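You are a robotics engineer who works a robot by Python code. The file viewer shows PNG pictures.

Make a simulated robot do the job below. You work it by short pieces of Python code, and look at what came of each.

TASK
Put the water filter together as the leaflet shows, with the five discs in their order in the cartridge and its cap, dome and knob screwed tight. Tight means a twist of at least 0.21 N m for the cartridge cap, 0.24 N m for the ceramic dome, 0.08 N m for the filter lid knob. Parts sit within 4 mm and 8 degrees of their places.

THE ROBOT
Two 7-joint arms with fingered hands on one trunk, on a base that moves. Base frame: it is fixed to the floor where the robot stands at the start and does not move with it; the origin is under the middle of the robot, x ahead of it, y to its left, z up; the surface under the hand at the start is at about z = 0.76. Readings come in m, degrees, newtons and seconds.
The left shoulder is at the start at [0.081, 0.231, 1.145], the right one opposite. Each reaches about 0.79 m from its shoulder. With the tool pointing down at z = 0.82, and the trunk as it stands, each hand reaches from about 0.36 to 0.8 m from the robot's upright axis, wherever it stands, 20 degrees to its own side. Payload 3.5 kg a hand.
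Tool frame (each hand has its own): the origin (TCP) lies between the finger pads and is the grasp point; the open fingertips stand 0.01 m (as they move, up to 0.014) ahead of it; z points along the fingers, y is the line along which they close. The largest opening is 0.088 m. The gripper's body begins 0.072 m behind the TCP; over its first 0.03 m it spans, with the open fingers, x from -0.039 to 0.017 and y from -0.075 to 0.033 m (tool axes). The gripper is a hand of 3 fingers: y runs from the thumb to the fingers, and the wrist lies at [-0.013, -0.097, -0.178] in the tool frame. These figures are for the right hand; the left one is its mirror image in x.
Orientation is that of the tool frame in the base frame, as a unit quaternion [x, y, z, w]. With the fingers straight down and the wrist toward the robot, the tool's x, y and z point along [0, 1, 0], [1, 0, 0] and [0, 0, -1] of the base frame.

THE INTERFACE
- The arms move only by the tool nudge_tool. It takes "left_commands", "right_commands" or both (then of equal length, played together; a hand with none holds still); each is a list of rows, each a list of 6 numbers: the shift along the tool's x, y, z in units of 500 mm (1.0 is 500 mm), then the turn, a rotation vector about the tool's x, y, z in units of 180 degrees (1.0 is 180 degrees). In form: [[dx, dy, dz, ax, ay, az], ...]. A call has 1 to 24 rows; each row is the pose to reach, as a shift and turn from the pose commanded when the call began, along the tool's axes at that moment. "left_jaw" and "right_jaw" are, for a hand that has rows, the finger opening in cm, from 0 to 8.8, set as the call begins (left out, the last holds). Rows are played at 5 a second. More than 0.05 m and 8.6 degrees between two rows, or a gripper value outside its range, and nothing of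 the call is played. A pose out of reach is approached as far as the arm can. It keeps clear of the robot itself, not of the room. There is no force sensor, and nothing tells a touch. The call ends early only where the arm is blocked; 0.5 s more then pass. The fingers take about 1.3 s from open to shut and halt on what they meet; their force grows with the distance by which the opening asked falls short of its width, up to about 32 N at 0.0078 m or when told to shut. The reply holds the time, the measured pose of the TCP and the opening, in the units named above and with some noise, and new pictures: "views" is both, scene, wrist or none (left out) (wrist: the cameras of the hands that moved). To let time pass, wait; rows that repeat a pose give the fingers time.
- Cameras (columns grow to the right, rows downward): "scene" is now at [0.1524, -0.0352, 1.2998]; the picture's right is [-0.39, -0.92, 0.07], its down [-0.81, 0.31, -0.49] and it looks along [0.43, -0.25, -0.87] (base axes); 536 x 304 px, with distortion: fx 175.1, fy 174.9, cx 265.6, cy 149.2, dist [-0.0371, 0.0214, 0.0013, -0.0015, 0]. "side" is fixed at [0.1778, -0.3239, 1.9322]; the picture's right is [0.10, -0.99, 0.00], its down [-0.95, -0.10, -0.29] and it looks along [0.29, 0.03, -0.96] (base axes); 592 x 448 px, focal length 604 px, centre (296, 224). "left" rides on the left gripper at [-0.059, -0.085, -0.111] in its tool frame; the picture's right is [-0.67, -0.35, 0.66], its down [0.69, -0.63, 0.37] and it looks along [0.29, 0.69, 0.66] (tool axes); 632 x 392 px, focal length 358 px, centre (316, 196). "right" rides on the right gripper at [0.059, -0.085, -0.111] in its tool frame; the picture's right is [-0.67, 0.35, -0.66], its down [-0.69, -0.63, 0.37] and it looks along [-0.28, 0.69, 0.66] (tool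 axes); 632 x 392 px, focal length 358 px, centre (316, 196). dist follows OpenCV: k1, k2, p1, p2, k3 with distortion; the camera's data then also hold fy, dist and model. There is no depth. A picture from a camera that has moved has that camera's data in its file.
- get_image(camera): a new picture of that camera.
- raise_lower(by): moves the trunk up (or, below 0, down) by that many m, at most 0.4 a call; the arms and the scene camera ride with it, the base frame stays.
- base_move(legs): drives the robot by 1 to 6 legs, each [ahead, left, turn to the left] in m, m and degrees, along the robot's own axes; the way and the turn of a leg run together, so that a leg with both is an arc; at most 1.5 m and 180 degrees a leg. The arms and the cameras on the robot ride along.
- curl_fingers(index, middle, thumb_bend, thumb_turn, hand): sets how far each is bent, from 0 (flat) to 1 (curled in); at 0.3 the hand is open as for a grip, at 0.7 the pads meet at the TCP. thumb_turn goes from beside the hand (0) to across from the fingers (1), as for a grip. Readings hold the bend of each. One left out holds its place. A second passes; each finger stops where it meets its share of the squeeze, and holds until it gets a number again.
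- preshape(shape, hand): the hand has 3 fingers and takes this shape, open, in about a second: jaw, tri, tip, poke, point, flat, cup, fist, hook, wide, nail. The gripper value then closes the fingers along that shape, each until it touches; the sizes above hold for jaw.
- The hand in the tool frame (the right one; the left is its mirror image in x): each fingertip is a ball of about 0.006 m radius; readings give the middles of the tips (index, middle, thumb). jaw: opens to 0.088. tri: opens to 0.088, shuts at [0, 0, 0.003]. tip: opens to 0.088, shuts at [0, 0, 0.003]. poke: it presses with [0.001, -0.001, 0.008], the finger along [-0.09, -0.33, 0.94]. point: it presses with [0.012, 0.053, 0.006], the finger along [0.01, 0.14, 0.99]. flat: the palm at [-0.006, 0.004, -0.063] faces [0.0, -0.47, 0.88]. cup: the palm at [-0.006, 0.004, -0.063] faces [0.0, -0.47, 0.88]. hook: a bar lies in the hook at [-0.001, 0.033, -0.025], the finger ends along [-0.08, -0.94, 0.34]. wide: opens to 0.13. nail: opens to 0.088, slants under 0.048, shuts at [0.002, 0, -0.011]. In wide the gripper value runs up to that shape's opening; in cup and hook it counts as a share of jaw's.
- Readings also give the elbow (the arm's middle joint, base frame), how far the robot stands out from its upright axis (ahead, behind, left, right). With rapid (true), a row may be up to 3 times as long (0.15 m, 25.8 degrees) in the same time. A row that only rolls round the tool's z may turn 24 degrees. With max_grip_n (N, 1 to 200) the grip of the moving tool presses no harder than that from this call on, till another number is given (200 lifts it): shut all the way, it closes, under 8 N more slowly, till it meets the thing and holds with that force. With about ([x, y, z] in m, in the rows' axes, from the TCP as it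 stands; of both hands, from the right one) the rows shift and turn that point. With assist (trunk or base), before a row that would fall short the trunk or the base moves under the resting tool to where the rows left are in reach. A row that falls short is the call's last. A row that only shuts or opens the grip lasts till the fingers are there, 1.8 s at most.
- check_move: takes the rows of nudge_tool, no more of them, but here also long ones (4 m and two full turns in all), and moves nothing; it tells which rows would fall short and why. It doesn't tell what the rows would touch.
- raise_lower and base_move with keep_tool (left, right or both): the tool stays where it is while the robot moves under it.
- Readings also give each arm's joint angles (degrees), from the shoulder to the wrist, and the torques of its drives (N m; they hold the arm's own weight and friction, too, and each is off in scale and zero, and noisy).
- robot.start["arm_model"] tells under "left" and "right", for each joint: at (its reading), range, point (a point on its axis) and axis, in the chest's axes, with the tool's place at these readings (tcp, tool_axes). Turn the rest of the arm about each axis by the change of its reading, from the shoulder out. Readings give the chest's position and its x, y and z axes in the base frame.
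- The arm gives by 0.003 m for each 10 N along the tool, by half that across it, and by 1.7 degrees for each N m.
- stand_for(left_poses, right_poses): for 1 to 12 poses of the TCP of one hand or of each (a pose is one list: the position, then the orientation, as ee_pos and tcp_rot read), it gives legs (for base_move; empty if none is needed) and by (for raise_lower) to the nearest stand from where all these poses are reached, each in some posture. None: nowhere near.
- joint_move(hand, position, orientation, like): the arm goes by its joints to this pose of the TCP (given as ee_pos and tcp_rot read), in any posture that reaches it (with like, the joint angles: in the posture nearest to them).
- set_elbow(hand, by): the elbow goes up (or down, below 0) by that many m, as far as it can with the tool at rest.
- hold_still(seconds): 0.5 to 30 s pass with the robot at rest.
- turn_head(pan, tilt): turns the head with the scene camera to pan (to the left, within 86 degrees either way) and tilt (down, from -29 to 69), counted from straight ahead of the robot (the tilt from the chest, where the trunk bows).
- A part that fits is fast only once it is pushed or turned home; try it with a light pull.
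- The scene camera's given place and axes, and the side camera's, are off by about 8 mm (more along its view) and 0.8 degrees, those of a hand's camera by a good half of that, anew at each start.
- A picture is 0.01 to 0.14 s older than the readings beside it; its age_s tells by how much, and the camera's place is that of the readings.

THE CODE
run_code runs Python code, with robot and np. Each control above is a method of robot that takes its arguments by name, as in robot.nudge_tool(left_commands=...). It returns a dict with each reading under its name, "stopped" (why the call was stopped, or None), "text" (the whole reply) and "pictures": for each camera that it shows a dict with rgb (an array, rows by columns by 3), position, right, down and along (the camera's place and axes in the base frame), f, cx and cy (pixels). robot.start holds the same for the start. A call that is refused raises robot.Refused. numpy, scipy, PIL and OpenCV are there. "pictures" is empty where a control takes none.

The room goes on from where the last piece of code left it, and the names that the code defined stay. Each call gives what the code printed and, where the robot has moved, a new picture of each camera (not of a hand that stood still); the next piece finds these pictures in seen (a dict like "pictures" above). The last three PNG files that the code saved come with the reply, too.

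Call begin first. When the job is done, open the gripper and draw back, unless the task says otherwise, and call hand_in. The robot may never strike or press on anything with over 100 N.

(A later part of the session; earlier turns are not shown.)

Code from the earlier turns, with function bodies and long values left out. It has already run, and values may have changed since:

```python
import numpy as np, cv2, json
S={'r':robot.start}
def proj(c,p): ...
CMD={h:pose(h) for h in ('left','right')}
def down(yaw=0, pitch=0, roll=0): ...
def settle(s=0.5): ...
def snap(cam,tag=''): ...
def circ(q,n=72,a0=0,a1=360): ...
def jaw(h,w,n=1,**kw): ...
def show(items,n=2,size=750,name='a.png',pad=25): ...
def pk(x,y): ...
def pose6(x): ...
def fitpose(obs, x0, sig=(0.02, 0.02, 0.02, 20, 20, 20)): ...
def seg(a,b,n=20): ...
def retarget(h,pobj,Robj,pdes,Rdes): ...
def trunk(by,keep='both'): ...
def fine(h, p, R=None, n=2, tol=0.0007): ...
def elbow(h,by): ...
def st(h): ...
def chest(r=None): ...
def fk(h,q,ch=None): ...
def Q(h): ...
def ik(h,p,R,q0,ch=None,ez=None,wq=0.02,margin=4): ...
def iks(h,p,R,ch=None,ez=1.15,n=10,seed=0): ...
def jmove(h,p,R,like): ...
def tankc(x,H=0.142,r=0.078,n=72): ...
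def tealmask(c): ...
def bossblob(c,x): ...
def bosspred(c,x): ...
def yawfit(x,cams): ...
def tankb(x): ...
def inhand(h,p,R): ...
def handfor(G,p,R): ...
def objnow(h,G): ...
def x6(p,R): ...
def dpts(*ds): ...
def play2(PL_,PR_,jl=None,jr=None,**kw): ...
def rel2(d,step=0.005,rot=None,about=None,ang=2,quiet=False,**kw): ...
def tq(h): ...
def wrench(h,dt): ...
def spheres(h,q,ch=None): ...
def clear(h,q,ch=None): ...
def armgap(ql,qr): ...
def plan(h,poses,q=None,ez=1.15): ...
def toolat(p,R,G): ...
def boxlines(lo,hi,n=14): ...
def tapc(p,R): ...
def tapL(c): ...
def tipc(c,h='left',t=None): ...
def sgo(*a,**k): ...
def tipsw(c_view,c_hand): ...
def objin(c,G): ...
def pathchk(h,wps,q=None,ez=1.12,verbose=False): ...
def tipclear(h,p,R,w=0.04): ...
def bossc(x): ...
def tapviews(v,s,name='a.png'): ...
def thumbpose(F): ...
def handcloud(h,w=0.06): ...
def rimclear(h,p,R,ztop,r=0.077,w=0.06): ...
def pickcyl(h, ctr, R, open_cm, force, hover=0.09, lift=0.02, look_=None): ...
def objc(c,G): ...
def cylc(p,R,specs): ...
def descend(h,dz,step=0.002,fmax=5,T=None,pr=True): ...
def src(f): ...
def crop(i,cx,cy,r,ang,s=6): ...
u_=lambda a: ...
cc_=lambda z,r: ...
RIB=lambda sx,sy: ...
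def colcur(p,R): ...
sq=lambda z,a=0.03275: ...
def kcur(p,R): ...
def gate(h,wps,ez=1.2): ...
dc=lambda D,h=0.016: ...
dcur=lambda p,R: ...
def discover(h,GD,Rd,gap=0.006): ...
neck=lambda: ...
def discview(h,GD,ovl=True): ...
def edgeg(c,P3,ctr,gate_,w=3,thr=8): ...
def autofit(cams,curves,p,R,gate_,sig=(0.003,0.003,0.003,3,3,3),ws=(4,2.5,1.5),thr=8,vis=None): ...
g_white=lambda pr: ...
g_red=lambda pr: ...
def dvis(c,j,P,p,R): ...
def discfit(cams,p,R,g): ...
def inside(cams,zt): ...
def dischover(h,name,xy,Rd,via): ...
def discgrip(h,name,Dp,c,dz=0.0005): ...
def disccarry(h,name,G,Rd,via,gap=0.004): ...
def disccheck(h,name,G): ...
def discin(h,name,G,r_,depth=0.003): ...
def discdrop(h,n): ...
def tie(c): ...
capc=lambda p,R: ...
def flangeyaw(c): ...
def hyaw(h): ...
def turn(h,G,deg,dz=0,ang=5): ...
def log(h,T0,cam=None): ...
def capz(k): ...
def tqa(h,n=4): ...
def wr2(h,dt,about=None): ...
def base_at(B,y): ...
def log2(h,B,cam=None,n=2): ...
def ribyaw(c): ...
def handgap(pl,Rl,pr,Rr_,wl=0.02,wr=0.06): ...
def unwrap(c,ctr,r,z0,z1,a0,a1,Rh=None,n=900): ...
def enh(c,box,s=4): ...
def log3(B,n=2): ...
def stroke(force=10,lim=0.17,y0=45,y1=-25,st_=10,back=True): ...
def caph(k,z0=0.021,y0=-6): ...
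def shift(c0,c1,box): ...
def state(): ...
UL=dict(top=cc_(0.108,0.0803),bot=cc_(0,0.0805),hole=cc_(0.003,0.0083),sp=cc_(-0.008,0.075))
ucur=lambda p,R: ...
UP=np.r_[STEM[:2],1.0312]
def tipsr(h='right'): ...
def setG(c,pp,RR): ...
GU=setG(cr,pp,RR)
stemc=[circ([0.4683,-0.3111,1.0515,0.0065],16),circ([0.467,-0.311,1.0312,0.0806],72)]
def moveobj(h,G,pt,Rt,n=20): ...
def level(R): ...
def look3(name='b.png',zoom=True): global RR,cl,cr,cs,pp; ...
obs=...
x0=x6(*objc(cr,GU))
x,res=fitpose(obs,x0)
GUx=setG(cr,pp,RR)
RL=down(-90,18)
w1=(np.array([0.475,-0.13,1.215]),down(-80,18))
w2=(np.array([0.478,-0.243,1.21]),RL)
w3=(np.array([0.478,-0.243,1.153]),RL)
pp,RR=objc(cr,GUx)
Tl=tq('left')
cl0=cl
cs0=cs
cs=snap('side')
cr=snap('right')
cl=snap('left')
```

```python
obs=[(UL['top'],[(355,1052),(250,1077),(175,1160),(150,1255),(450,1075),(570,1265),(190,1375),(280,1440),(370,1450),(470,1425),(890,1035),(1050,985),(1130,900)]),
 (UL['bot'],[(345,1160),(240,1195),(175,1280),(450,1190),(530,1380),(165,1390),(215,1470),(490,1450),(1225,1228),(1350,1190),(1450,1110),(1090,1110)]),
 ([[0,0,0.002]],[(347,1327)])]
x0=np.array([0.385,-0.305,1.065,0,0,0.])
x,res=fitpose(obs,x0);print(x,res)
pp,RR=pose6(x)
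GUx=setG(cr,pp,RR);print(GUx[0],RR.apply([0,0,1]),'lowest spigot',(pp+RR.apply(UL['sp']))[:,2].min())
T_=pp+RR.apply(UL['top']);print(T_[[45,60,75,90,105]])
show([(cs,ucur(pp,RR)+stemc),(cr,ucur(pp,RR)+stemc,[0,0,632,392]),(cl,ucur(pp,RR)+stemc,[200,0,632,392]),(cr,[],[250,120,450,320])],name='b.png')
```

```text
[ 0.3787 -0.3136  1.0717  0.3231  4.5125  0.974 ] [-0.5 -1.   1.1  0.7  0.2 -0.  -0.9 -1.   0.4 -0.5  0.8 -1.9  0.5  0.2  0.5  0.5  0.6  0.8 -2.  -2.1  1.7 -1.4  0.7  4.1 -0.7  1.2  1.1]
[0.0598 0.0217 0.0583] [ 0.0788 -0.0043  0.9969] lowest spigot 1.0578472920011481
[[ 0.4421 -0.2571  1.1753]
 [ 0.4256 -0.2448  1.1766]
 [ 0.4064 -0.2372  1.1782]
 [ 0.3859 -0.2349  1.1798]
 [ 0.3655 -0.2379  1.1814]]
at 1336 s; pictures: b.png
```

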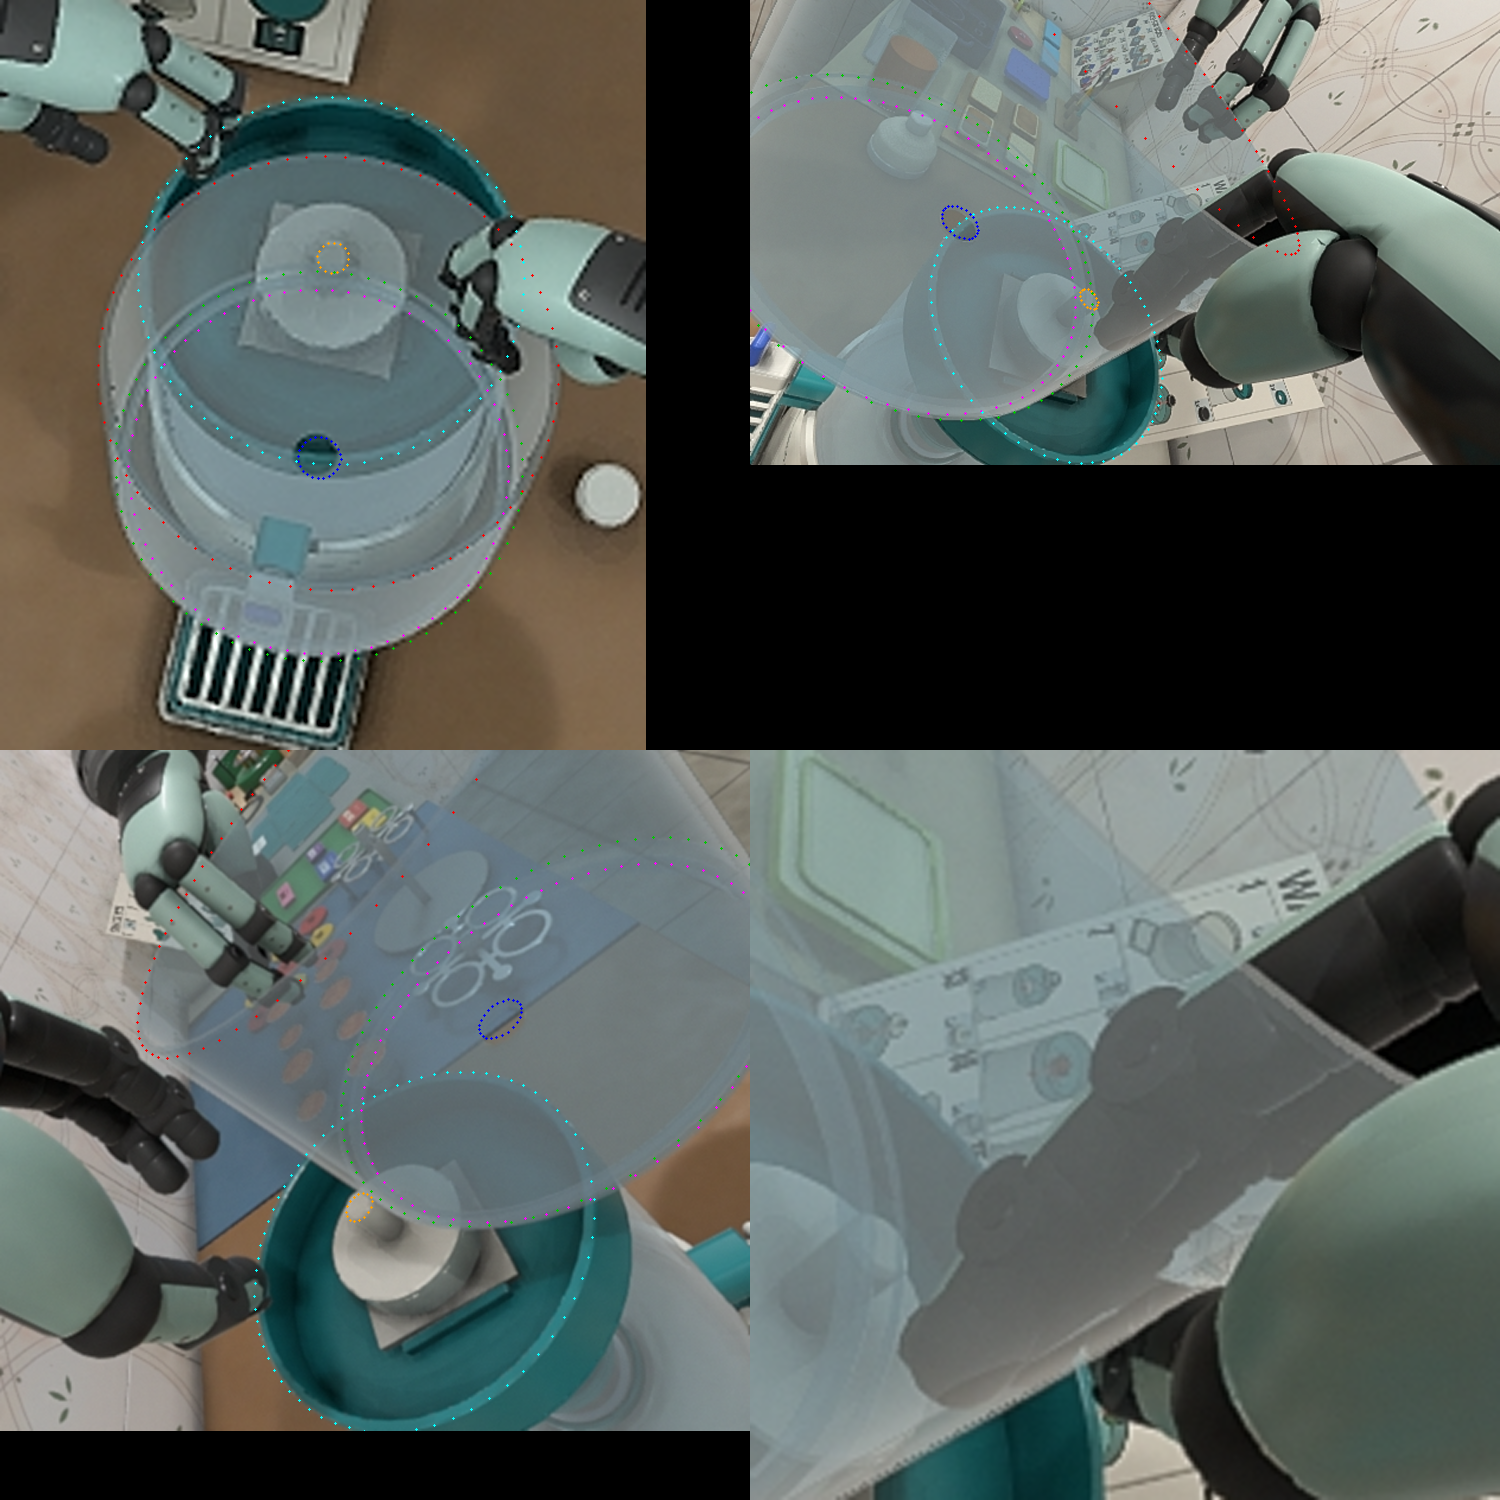

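```python
ref=np.array(S['r']['right_fingertips'])
def same():
    t=np.array(S['r']['right_fingertips']);d=np.abs(t-ref).max();print('tips change',round(d,4));return d<0.003
RL=down(-78,12)
tp=np.array([0.3695,-0.2365,1.150])
w1=(np.array([0.472,-0.232,1.212]),down(-88,16));w2=(tp+[0,0,0.06],RL);w3=(tp,RL)
pathchk('left',[w1,w2,w3],ez=1.25);gate('left',[w1,w2,w3],ez=1.25)
sgo('left',*w1,step=0.025,quiet=True)
if same():
    sgo('left',*w2,step=0.03,jaw=5.0,quiet=True)
    if same():
        sgo('left',*w3,step=0.015)
        if same():
            cl0=snap('left')
            jaw('left',1.2,max_grip_n=15);same()
cs=snap('side');cr=snap('right');cl=snap('left')
pp,RR=objc(cr,GUx)
show([(cs,ucur(pp,RR),[180,130,400,350]),(cl,ucur(pp,RR),[200,0,632,392]),(cr,ucur(pp,RR),[0,0,632,392])],name='b.png')
```

```text
left max err 0.0 j4 84 118 min clear (0.152, 'filter', 16) end [ 75.  58. -53. 118. 107. -61.  21.]
left gate err 0.0 j4 84 118 end [ 75.  58. -53. 118. 107. -61.  21.]
left p [ 0.4674 -0.232   1.2165] err [-4.6  0.   4.5] [ 0.   0.1 -0.3] w 0.0301 elb [0.3  0.13 1.3 ]
tips change 0.0
left p [ 0.3652 -0.2366  1.2135] err [-4.3 -0.1  3.5] [ 0.2 -0.1 -0.1] w 0.0487 elb [0.27 0.17 1.34]
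tips change 0.0
left p [ 0.3658 -0.2367  1.1537] err [-3.7 -0.2  3.7] [ 0.2 -0.  -0.2] w 0.0488 elb [0.27 0.17 1.32]
tips change 0.0
tips change 0.0
at 1341 s; pictures: scene, left, side, b.png
```

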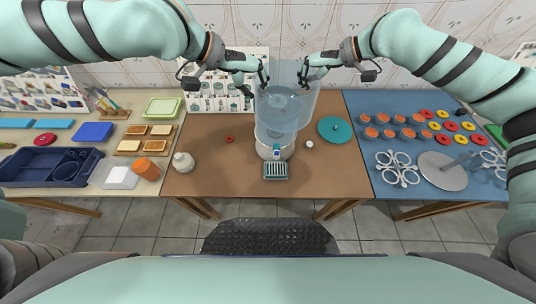

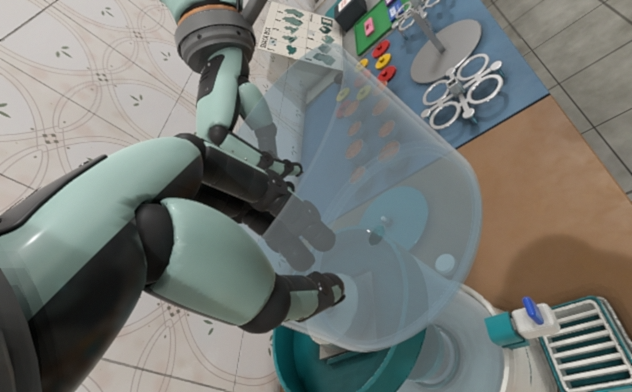

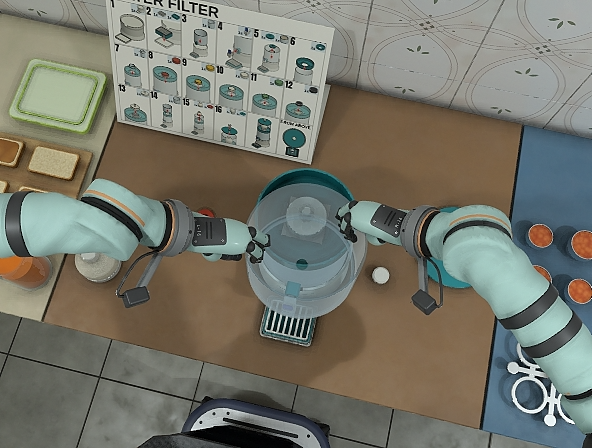

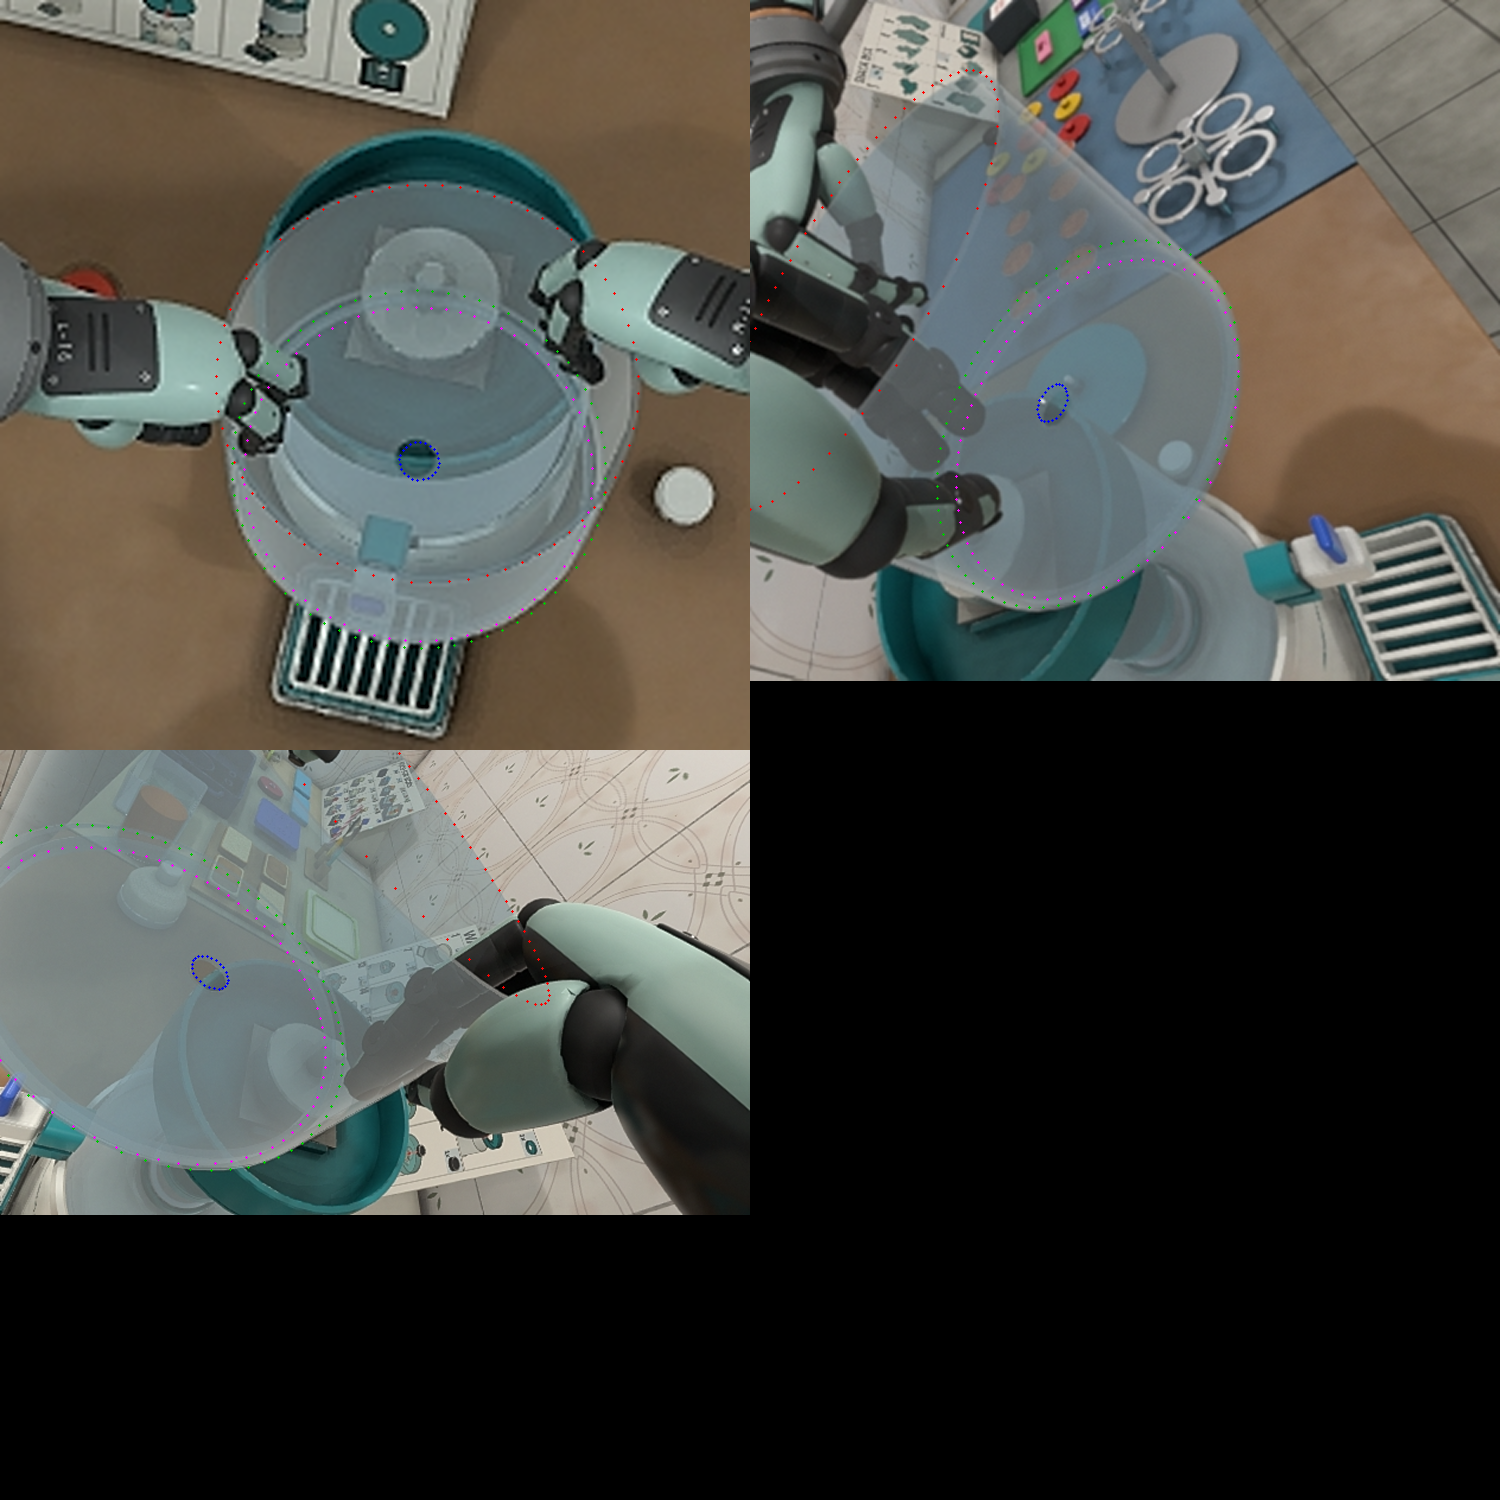

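```python
jaw('left',0,max_grip_n=12);same();tipsr('left');tipsr();st('left');st('right')
settle(1);tipsr('left');tipsr()
cs=snap('side');cr=snap('right');cl=snap('left')
pp,RR=objc(cr,GUx)
show([(cs,ucur(pp,RR),[220,165,390,335]),(cl,ucur(pp,RR),[200,0,592,392]),(cs,[],[220,165,390,335]),(cl,[],[200,0,592,392])],name='b.png')
```

```text
tips change 0.0
[[-0.0068, 0.0048, 0.0032], [0.0073, 0.0057, 0.0031], [-0.0006, -0.0034, 0.0013]] swing -176.3
[[0.0033, -0.0088, -0.0039], [-0.0071, 0.0048, 0.0039], [-0.0154, 0.0066, -0.0046]] swing -52.6
left p [ 0.3658 -0.2368  1.1538] err [-3.7 -0.3  3.8] [ 0.2 -0.  -0.3] w 0.0013 elb [0.27 0.17 1.32]
right p [ 0.419  -0.3748  1.118 ] err [-2.  -1.6 -1.2] [-0.3  0.1  0. ] w 0.0 elb [ 0.16 -0.69  1.22]
[[-0.0068, 0.0048, 0.0032], [0.0073, 0.0057, 0.0031], [-0.0006, -0.0034, 0.0013]] swing -176.3
[[0.0033, -0.0088, -0.0039], [-0.0071, 0.0048, 0.0039], [-0.0154, 0.0066, -0.0046]] swing -52.6
at 1345 s; pictures: scene, left, side, b.png
```

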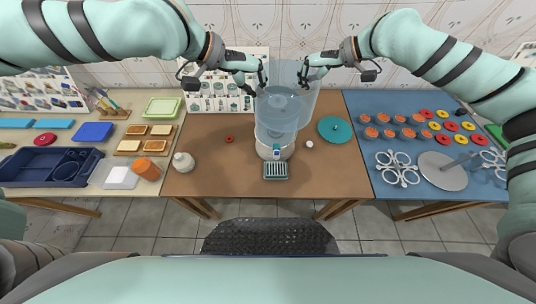

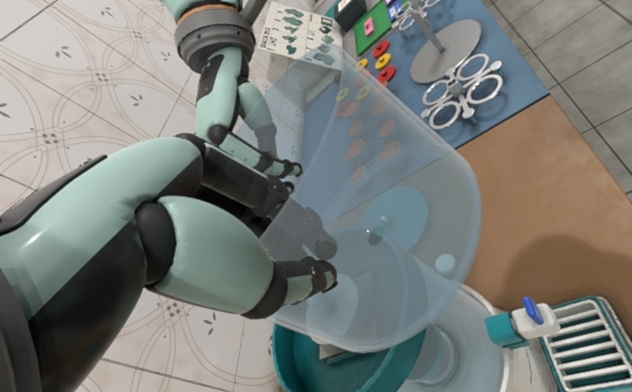

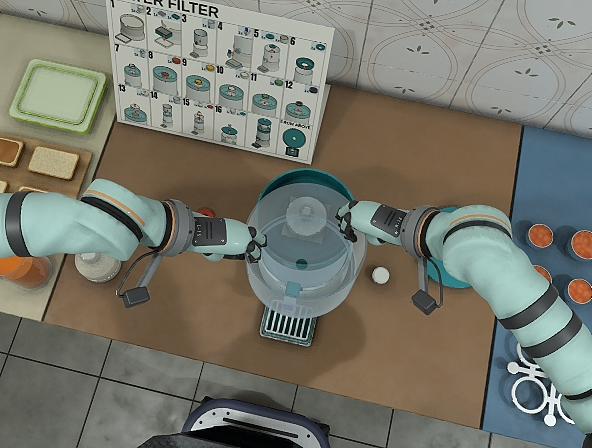

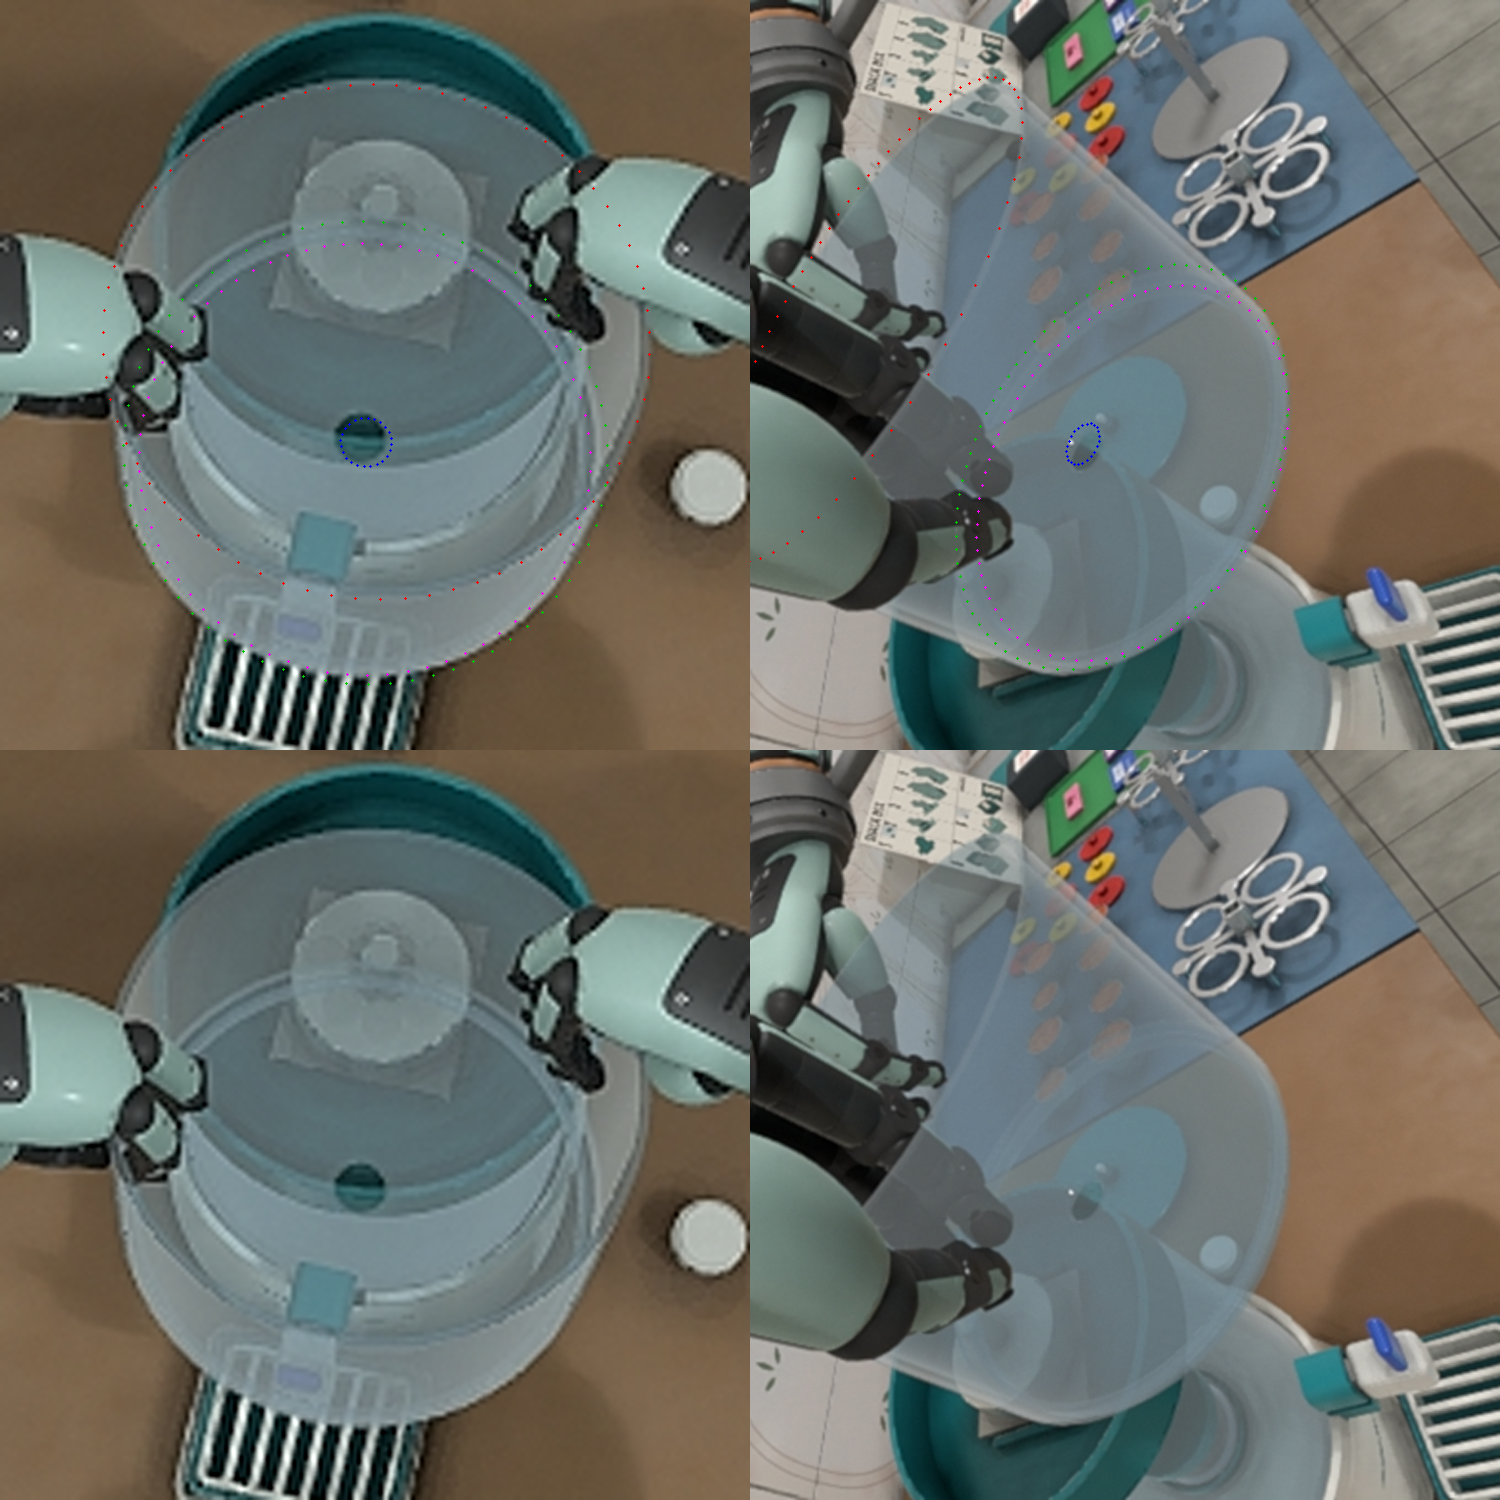

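```python
obs=[(UL['top'],[(380,828),(250,860),(150,945),(118,1010),(500,855),(648,1120),(625,1195),(200,1280),(300,1335),(400,1348),(500,1322),(560,1282),(985,838),(900,895),(1022,900),(1000,1000),(930,1110),(870,1200)]),
 (UL['bot'],[(125,1225),(175,1335),(270,1408),(370,1426),(470,1398),(545,1325),(596,1200),(545,1060),(250,1000),(1288,1160),(1255,1295),(1170,1390),(1070,1422),(1245,1045)]),
 ([[0,0,0.002]],[(360,1186),(1086,1200)])]
x,res=fitpose(obs,x6(pp,RR));print(x,res)
TP_,TR_=pose6(x);print(TR_.apply([0,0,1]))
def mv2(d,rot=None,step=0.003,ang=0.6):
    global TP_,TR_
    r=rel2(d,step=step,rot=rot,about=TP_,ang=ang,quiet=True)
    if r['bad']: raise RuntimeError('bad')
    TP_=TP_+np.array(d);TR_=TR_ if rot is None else rot*TR_
rot=level(TR_)*TR_.inv();d=np.array([UP[0],UP[1],1.075])-TP_
for h in CMD:
    p,R=CMD[h];gate(h,[(TP_+rot.apply(p-TP_)+d,rot*R),(TP_+rot.apply(p-TP_)+d-[0,0,0.045],rot*R)],ez=1.24)
mv2([0,0,0.006]);mv2([0.02,0,0],rot);tipsr();tipsr('left')
mv2(np.array([UP[0],UP[1],1.075])-TP_,step=0.004);tipsr();tipsr('left');st('left');st('right')
def look4(name='b.png',r1=85,no=False):
    global cs,cr,cl
    cs=snap('side');cr=snap('right');cl=snap('left')
    b=lambda c,r:[int(max(0,v)) for v in np.r_[proj(c,np.array([0.4683,-0.3111,1.05])).ravel()-r,proj(c,np.array([0.4683,-0.3111,1.05])).ravel()+r]]
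    cu=ucur(TP_,TR_)+stemc
    show([(cs,cu,b(cs,25),'no'),(cr,cu,[0,0,450,392])+(('no',) if no else ()),(cl,cu,[200,0,592,392])+(('no',) if no else ()),(cs,cu,b(cs,r1))+(('no',) if no else ())],name=name)
look4()
```

```text
[ 0.3801 -0.3112  1.0704  1.5944  4.3137 -1.8416] [-1.1  0.   0.2  0.3 -1.6  0.1  0.7  0.4  0.1 -0.2  0.1  0.5  0.7 -2.2 -0.3 -4.7  1.6  0.9  1.4  1.7  1.   0.9  1.5  3.2  0.7  0.7  2.1 -0.1 -3.6 -2.1  2.7
 -0.3 -0.2  0.7 -0.6  1.4]
[ 0.0743 -0.0302  0.9968]
left gate err 0.0 j4 101 113 end [ 74.  55. -62. 102. 108. -50.  -2.]
right gate err 0.0 j4 80 95 end [ 75.  52. -66.  80. 132. -51. -29.]
[[0.0034, -0.0086, -0.0044], [-0.0071, 0.0048, 0.0039], [-0.0166, 0.0064, -0.0048]] swing -51.9
[[-0.0068, 0.0048, 0.0032], [0.0073, 0.0057, 0.0031], [0.001, -0.0059, 0.0026]] swing -176.3
[[0.0044, -0.0087, -0.0041], [-0.0073, 0.0033, 0.0041], [-0.0166, 0.0064, -0.0048]] swing -45.7
[[-0.0068, 0.0048, 0.0032], [0.0076, 0.0042, 0.0033], [0.001, -0.0059, 0.0026]] swing 177.6
left p [ 0.449  -0.2346  1.1541] err [-2.9 -0.5  2.8] [ 0.1  0.2 -0.3] w 0.0014 elb [0.28 0.16 1.29]
right p [ 0.5055 -0.3716  1.126 ] err [ 0.1 -0.1 -2.5] [0.3 0.2 0.1] w 0.0 elb [ 0.2  -0.64  1.21]
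at 1355 s; pictures: scene, right, left, side, b.png
```

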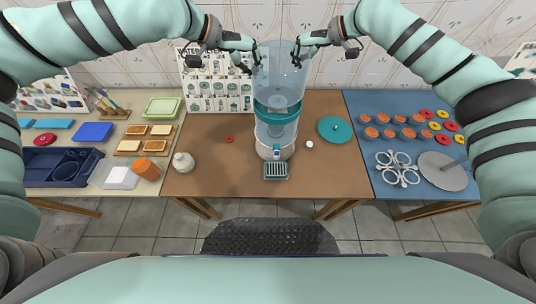

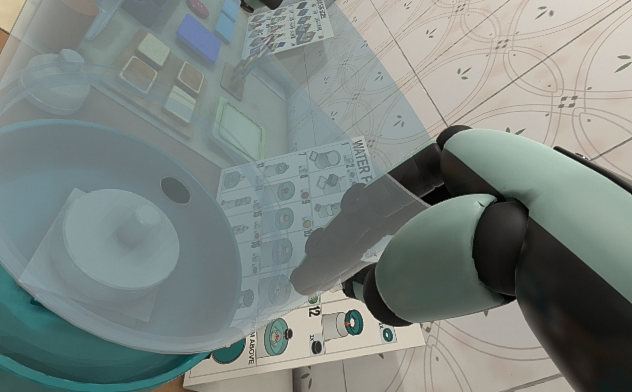

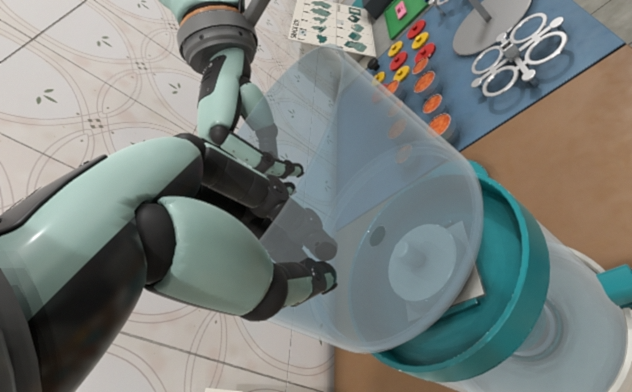

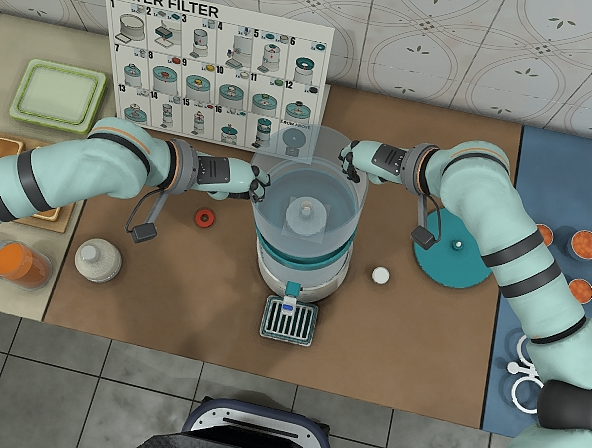

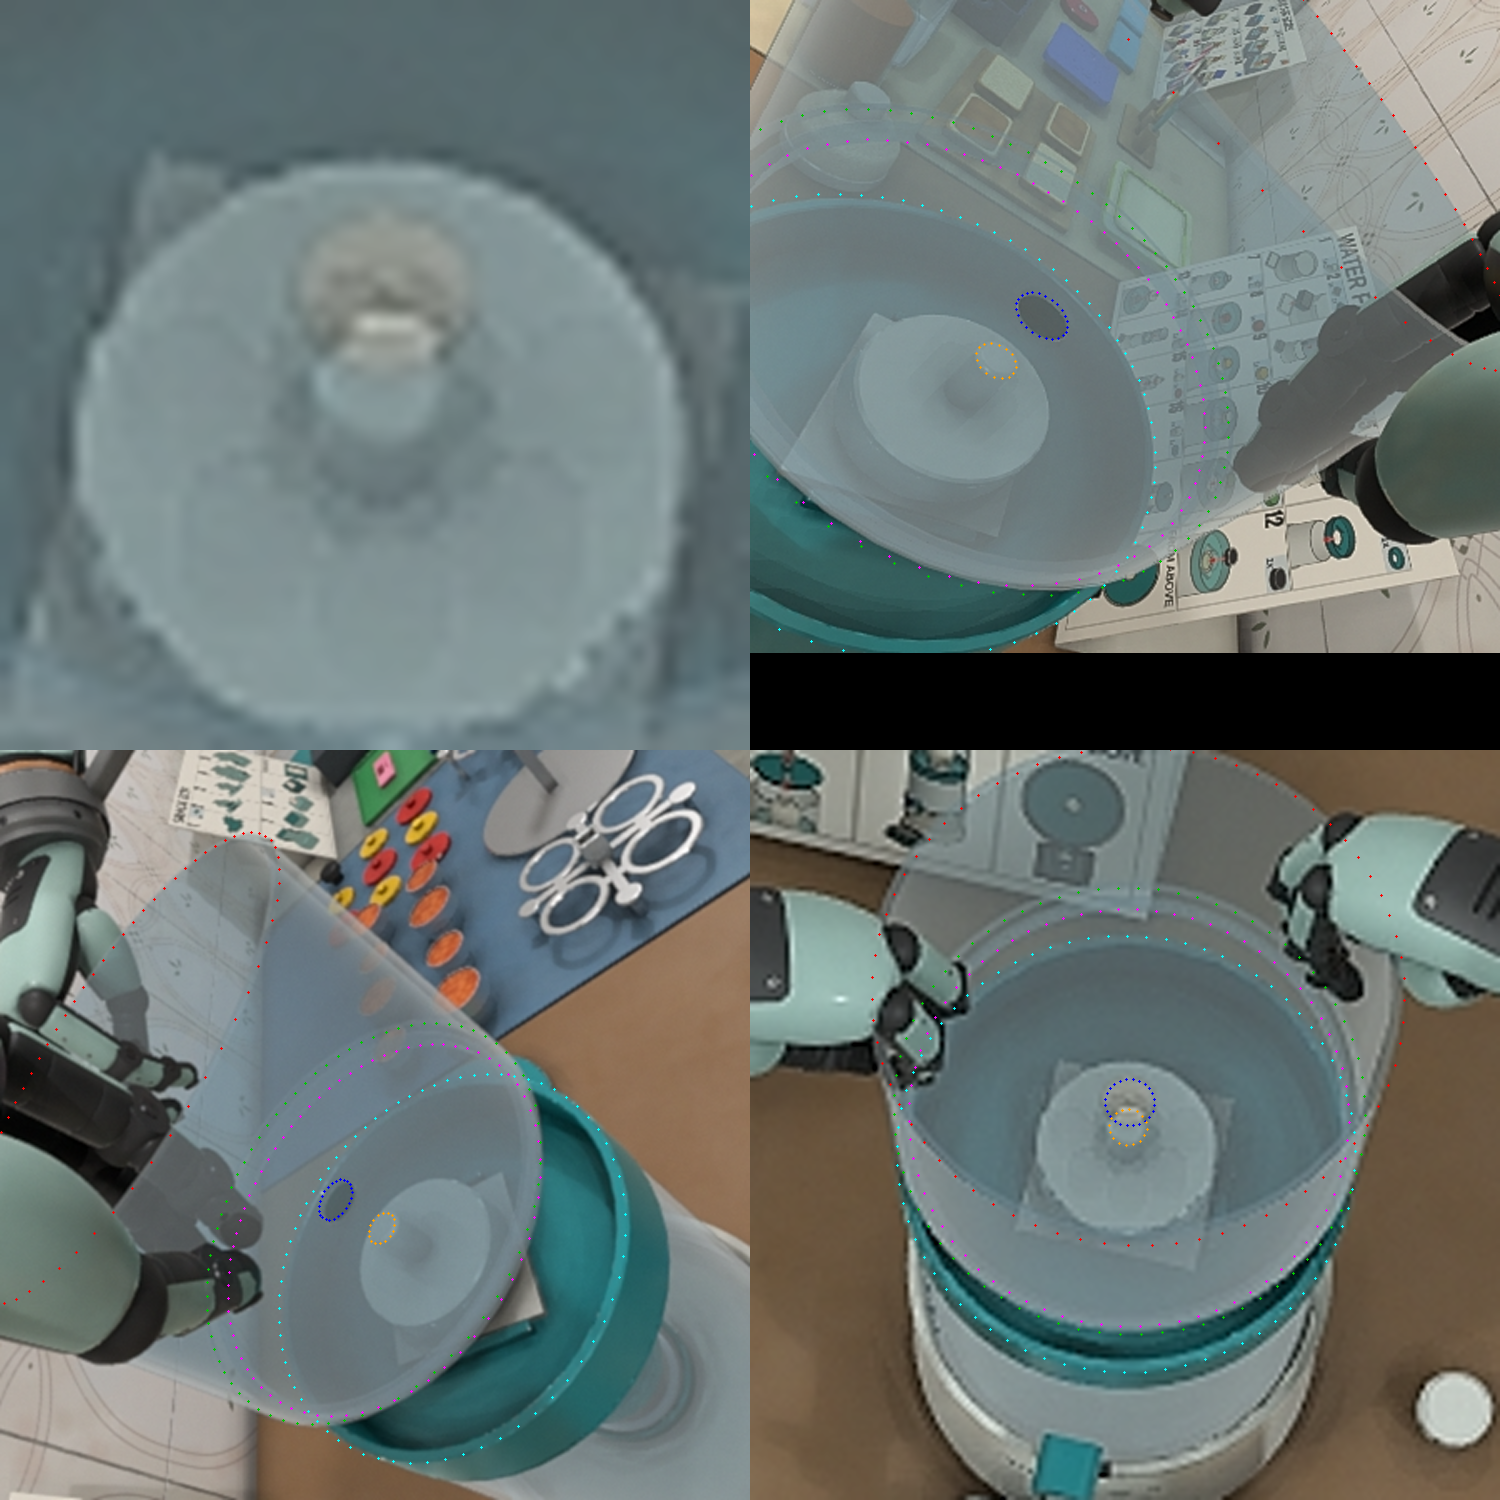

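```python
Tl=tq('left');Tr=tq('right')
mv2([0,0,-0.020],step=0.002);settle()
def F2(): 
    a=wrench('left',tq('left')-Tl)[:3];b=wrench('right',tq('right')-Tr)[:3];print(TP_.round(4),a.round(1),b.round(1),(a+b).round(1));return a+b
F2()
cs=snap('side');cr=snap('right');cl=snap('left')
def b_(c,r,P=(0.4683,-0.3111,1.05)):
    u=proj(c,np.array(P)).ravel();return [int(max(0,v)) for v in np.r_[u-r,u+r]]
show([(cs,[],b_(cs,20)),(cr,[],b_(cr,50)),(cl,[],b_(cl,40)),(cs,ucur(TP_,TR_)+stemc,b_(cs,85))],name='b.png')
```

```text
[ 0.4683 -0.3111  1.055 ] [ 1.7  0.  -0.6] [ 1.3  0.1 -0.1] [ 3.   0.1 -0.7]
at 1358 s; pictures: scene, right, left, side, b.png
```

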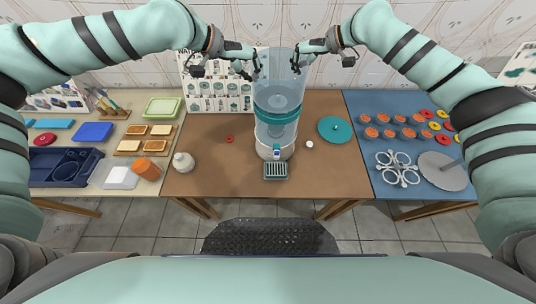

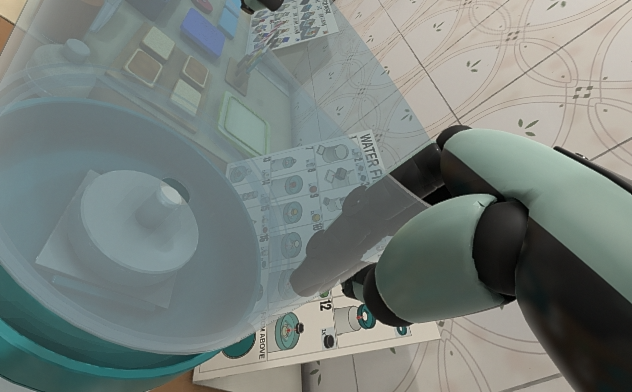

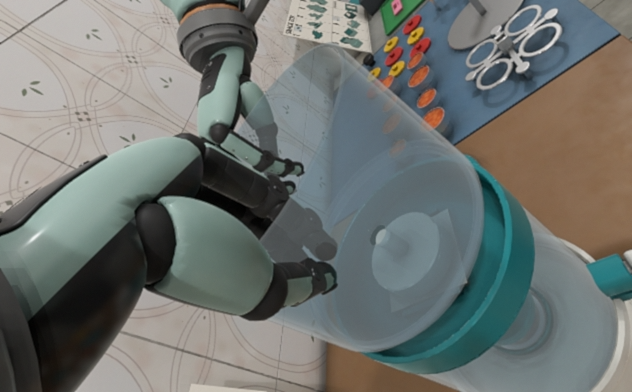

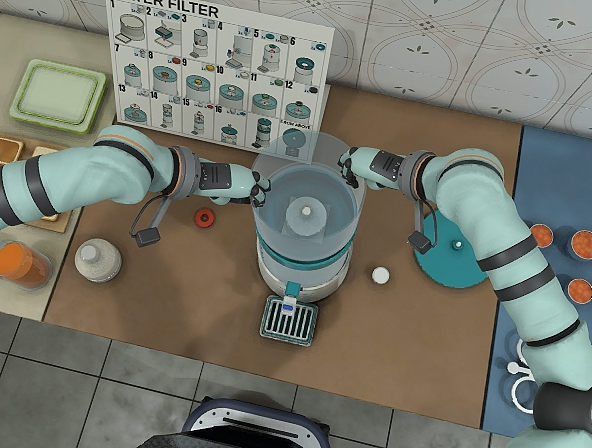

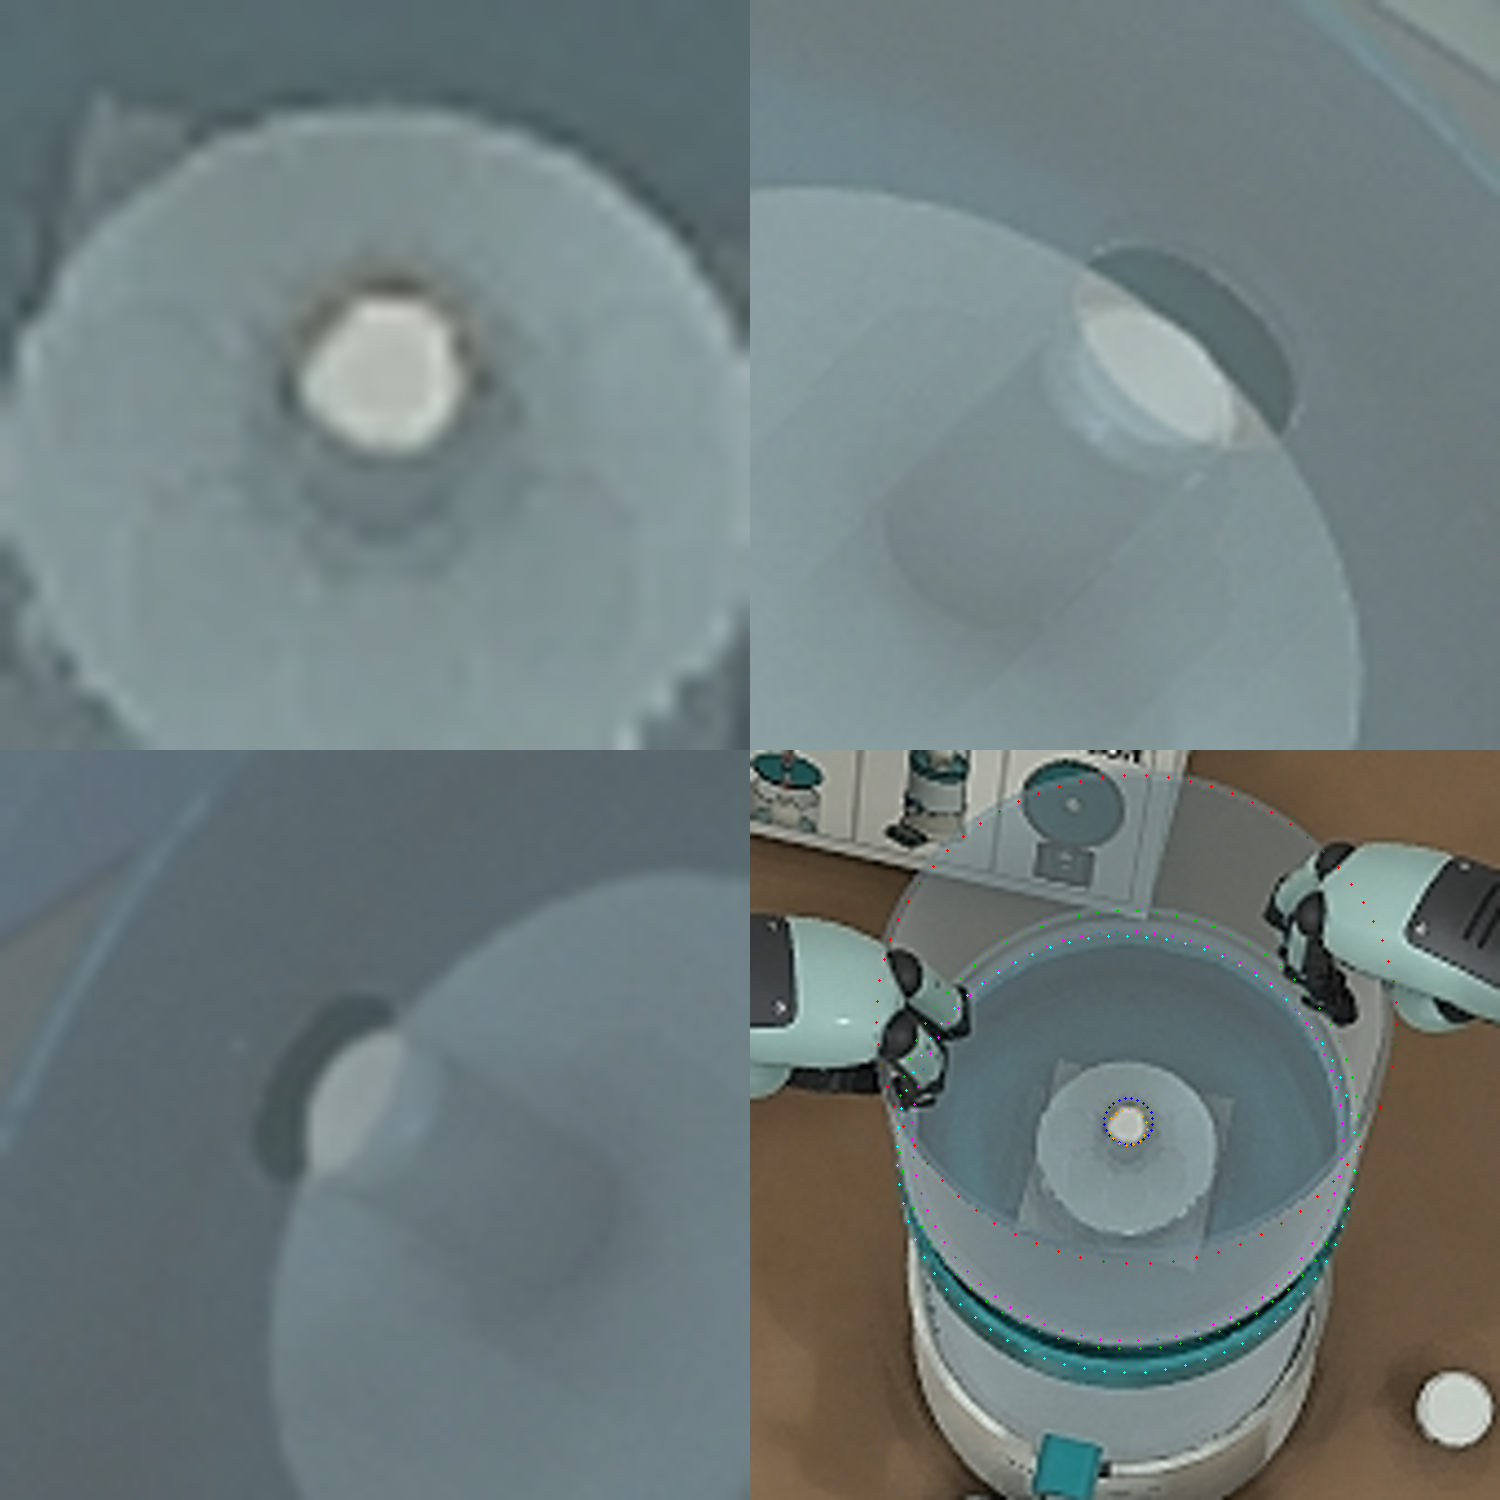

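```python
Tl=tq('left');Tr=tq('right')
for i in range(15):
    mv2([0,0,-0.002],step=0.002);f=F2()
    if f[2]>6: break
settle();F2();st('left');st('right');tipsr();tipsr('left')
cs=snap('side');cr=snap('right');cl=snap('left')
P_=(0.4683,-0.3111,1.035)
show([(cs,[],b_(cs,75,P_)),(cr,[],[0,80,312,392]),(cl,[],[270,110,550,390]),(cl,ucur(TP_,TR_)+stemc,[270,110,550,390])],name='b.png')
```

```text
[ 0.4683 -0.3111  1.053 ] [-1.4  0.1 -0.4] [-0.4 -0.1  0.3] [-1.8 -0.1 -0.1]
[ 0.4683 -0.3111  1.051 ] [-0.5 -0.9 -0.2] [1.6 0.1 0.3] [ 1.1 -0.8  0.2]
[ 0.4683 -0.3111  1.049 ] [-0.6 -0.1  0.8] [ 0.2 -0.2  0.7] [-0.3 -0.4  1.5]
[ 0.4683 -0.3111  1.047 ] [ 0.4 -1.7  0.4] [0.3 0.8 0.9] [ 0.7 -0.9  1.3]
[ 0.4683 -0.3111  1.045 ] [ 1.8 -2.4 -0.2] [0.4 1.1 0.3] [ 2.2 -1.3  0.1]
[ 0.4683 -0.3111  1.043 ] [ 0.8 -1.3 -0.4] [0.3 0.3 0.8] [ 1.1 -1.   0.4]
[ 0.4683 -0.3111  1.041 ] [-2.8  1.3 -0.3] [ 1.3 -1.3  0.2] [-1.5 -0.  -0.1]
[ 0.4683 -0.3111  1.039 ] [-0.3  0.2  0.3] [2.3 0.6 0.3] [2.  0.7 0.7]
[ 0.4683 -0.3111  1.037 ] [ 0.1 -0.1 -0.3] [ 0.6 -1.   0.9] [ 0.7 -1.1  0.6]
[ 0.4683 -0.3111  1.035 ] [ 0.3 -1.4 -1. ] [1.1 1.  0.3] [ 1.4 -0.4 -0.7]
[ 0.4683 -0.3111  1.033 ] [ 1.5 -1.3 -1.3] [1.8 0.8 0.8] [ 3.3 -0.5 -0.5]
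[ 0.4683 -0.3111  1.031 ] [-1.8 -1.2  0.1] [0.6 0.2 1.3] [-1.2 -1.   1.3]
[ 0.4683 -0.3111  1.029 ] [-1.2 -2.3  2.5] [1.2 1.3 2.2] [ 0.  -0.9  4.8]
[ 0.4683 -0.3111  1.027 ] [ 2.3 -3.6  3.9] [ 0.4 -1.5  5.7] [ 2.6 -5.1  9.7]
[ 0.4683 -0.3111  1.027 ] [ 1.3 -0.8  5.3] [ 1.3 -1.2  5.7] [ 2.5 -2.1 11.1]
left p [ 0.4493 -0.2341  1.1108] err [-2.6 -0.   7.5] [-0.   0.1 -0.4] w 0.0005 elb [0.29 0.16 1.27]
right p [ 0.5041 -0.3737  1.081 ] err [-1.3 -2.2  0.5] [ 0.2 -0.1 -0.1] w 0.0 elb [ 0.2  -0.64  1.19]
[[0.0038, -0.0096, -0.0036], [-0.0073, 0.0033, 0.0041], [-0.0166, 0.0064, -0.0048]] swing -49.3
[[-0.0074, 0.0062, 0.0022], [0.0084, 0.0043, 0.0029], [0.0001, -0.005, 0.0016]] swing 173.1
at 1368 s; pictures: scene, right, left, side, b.png
```

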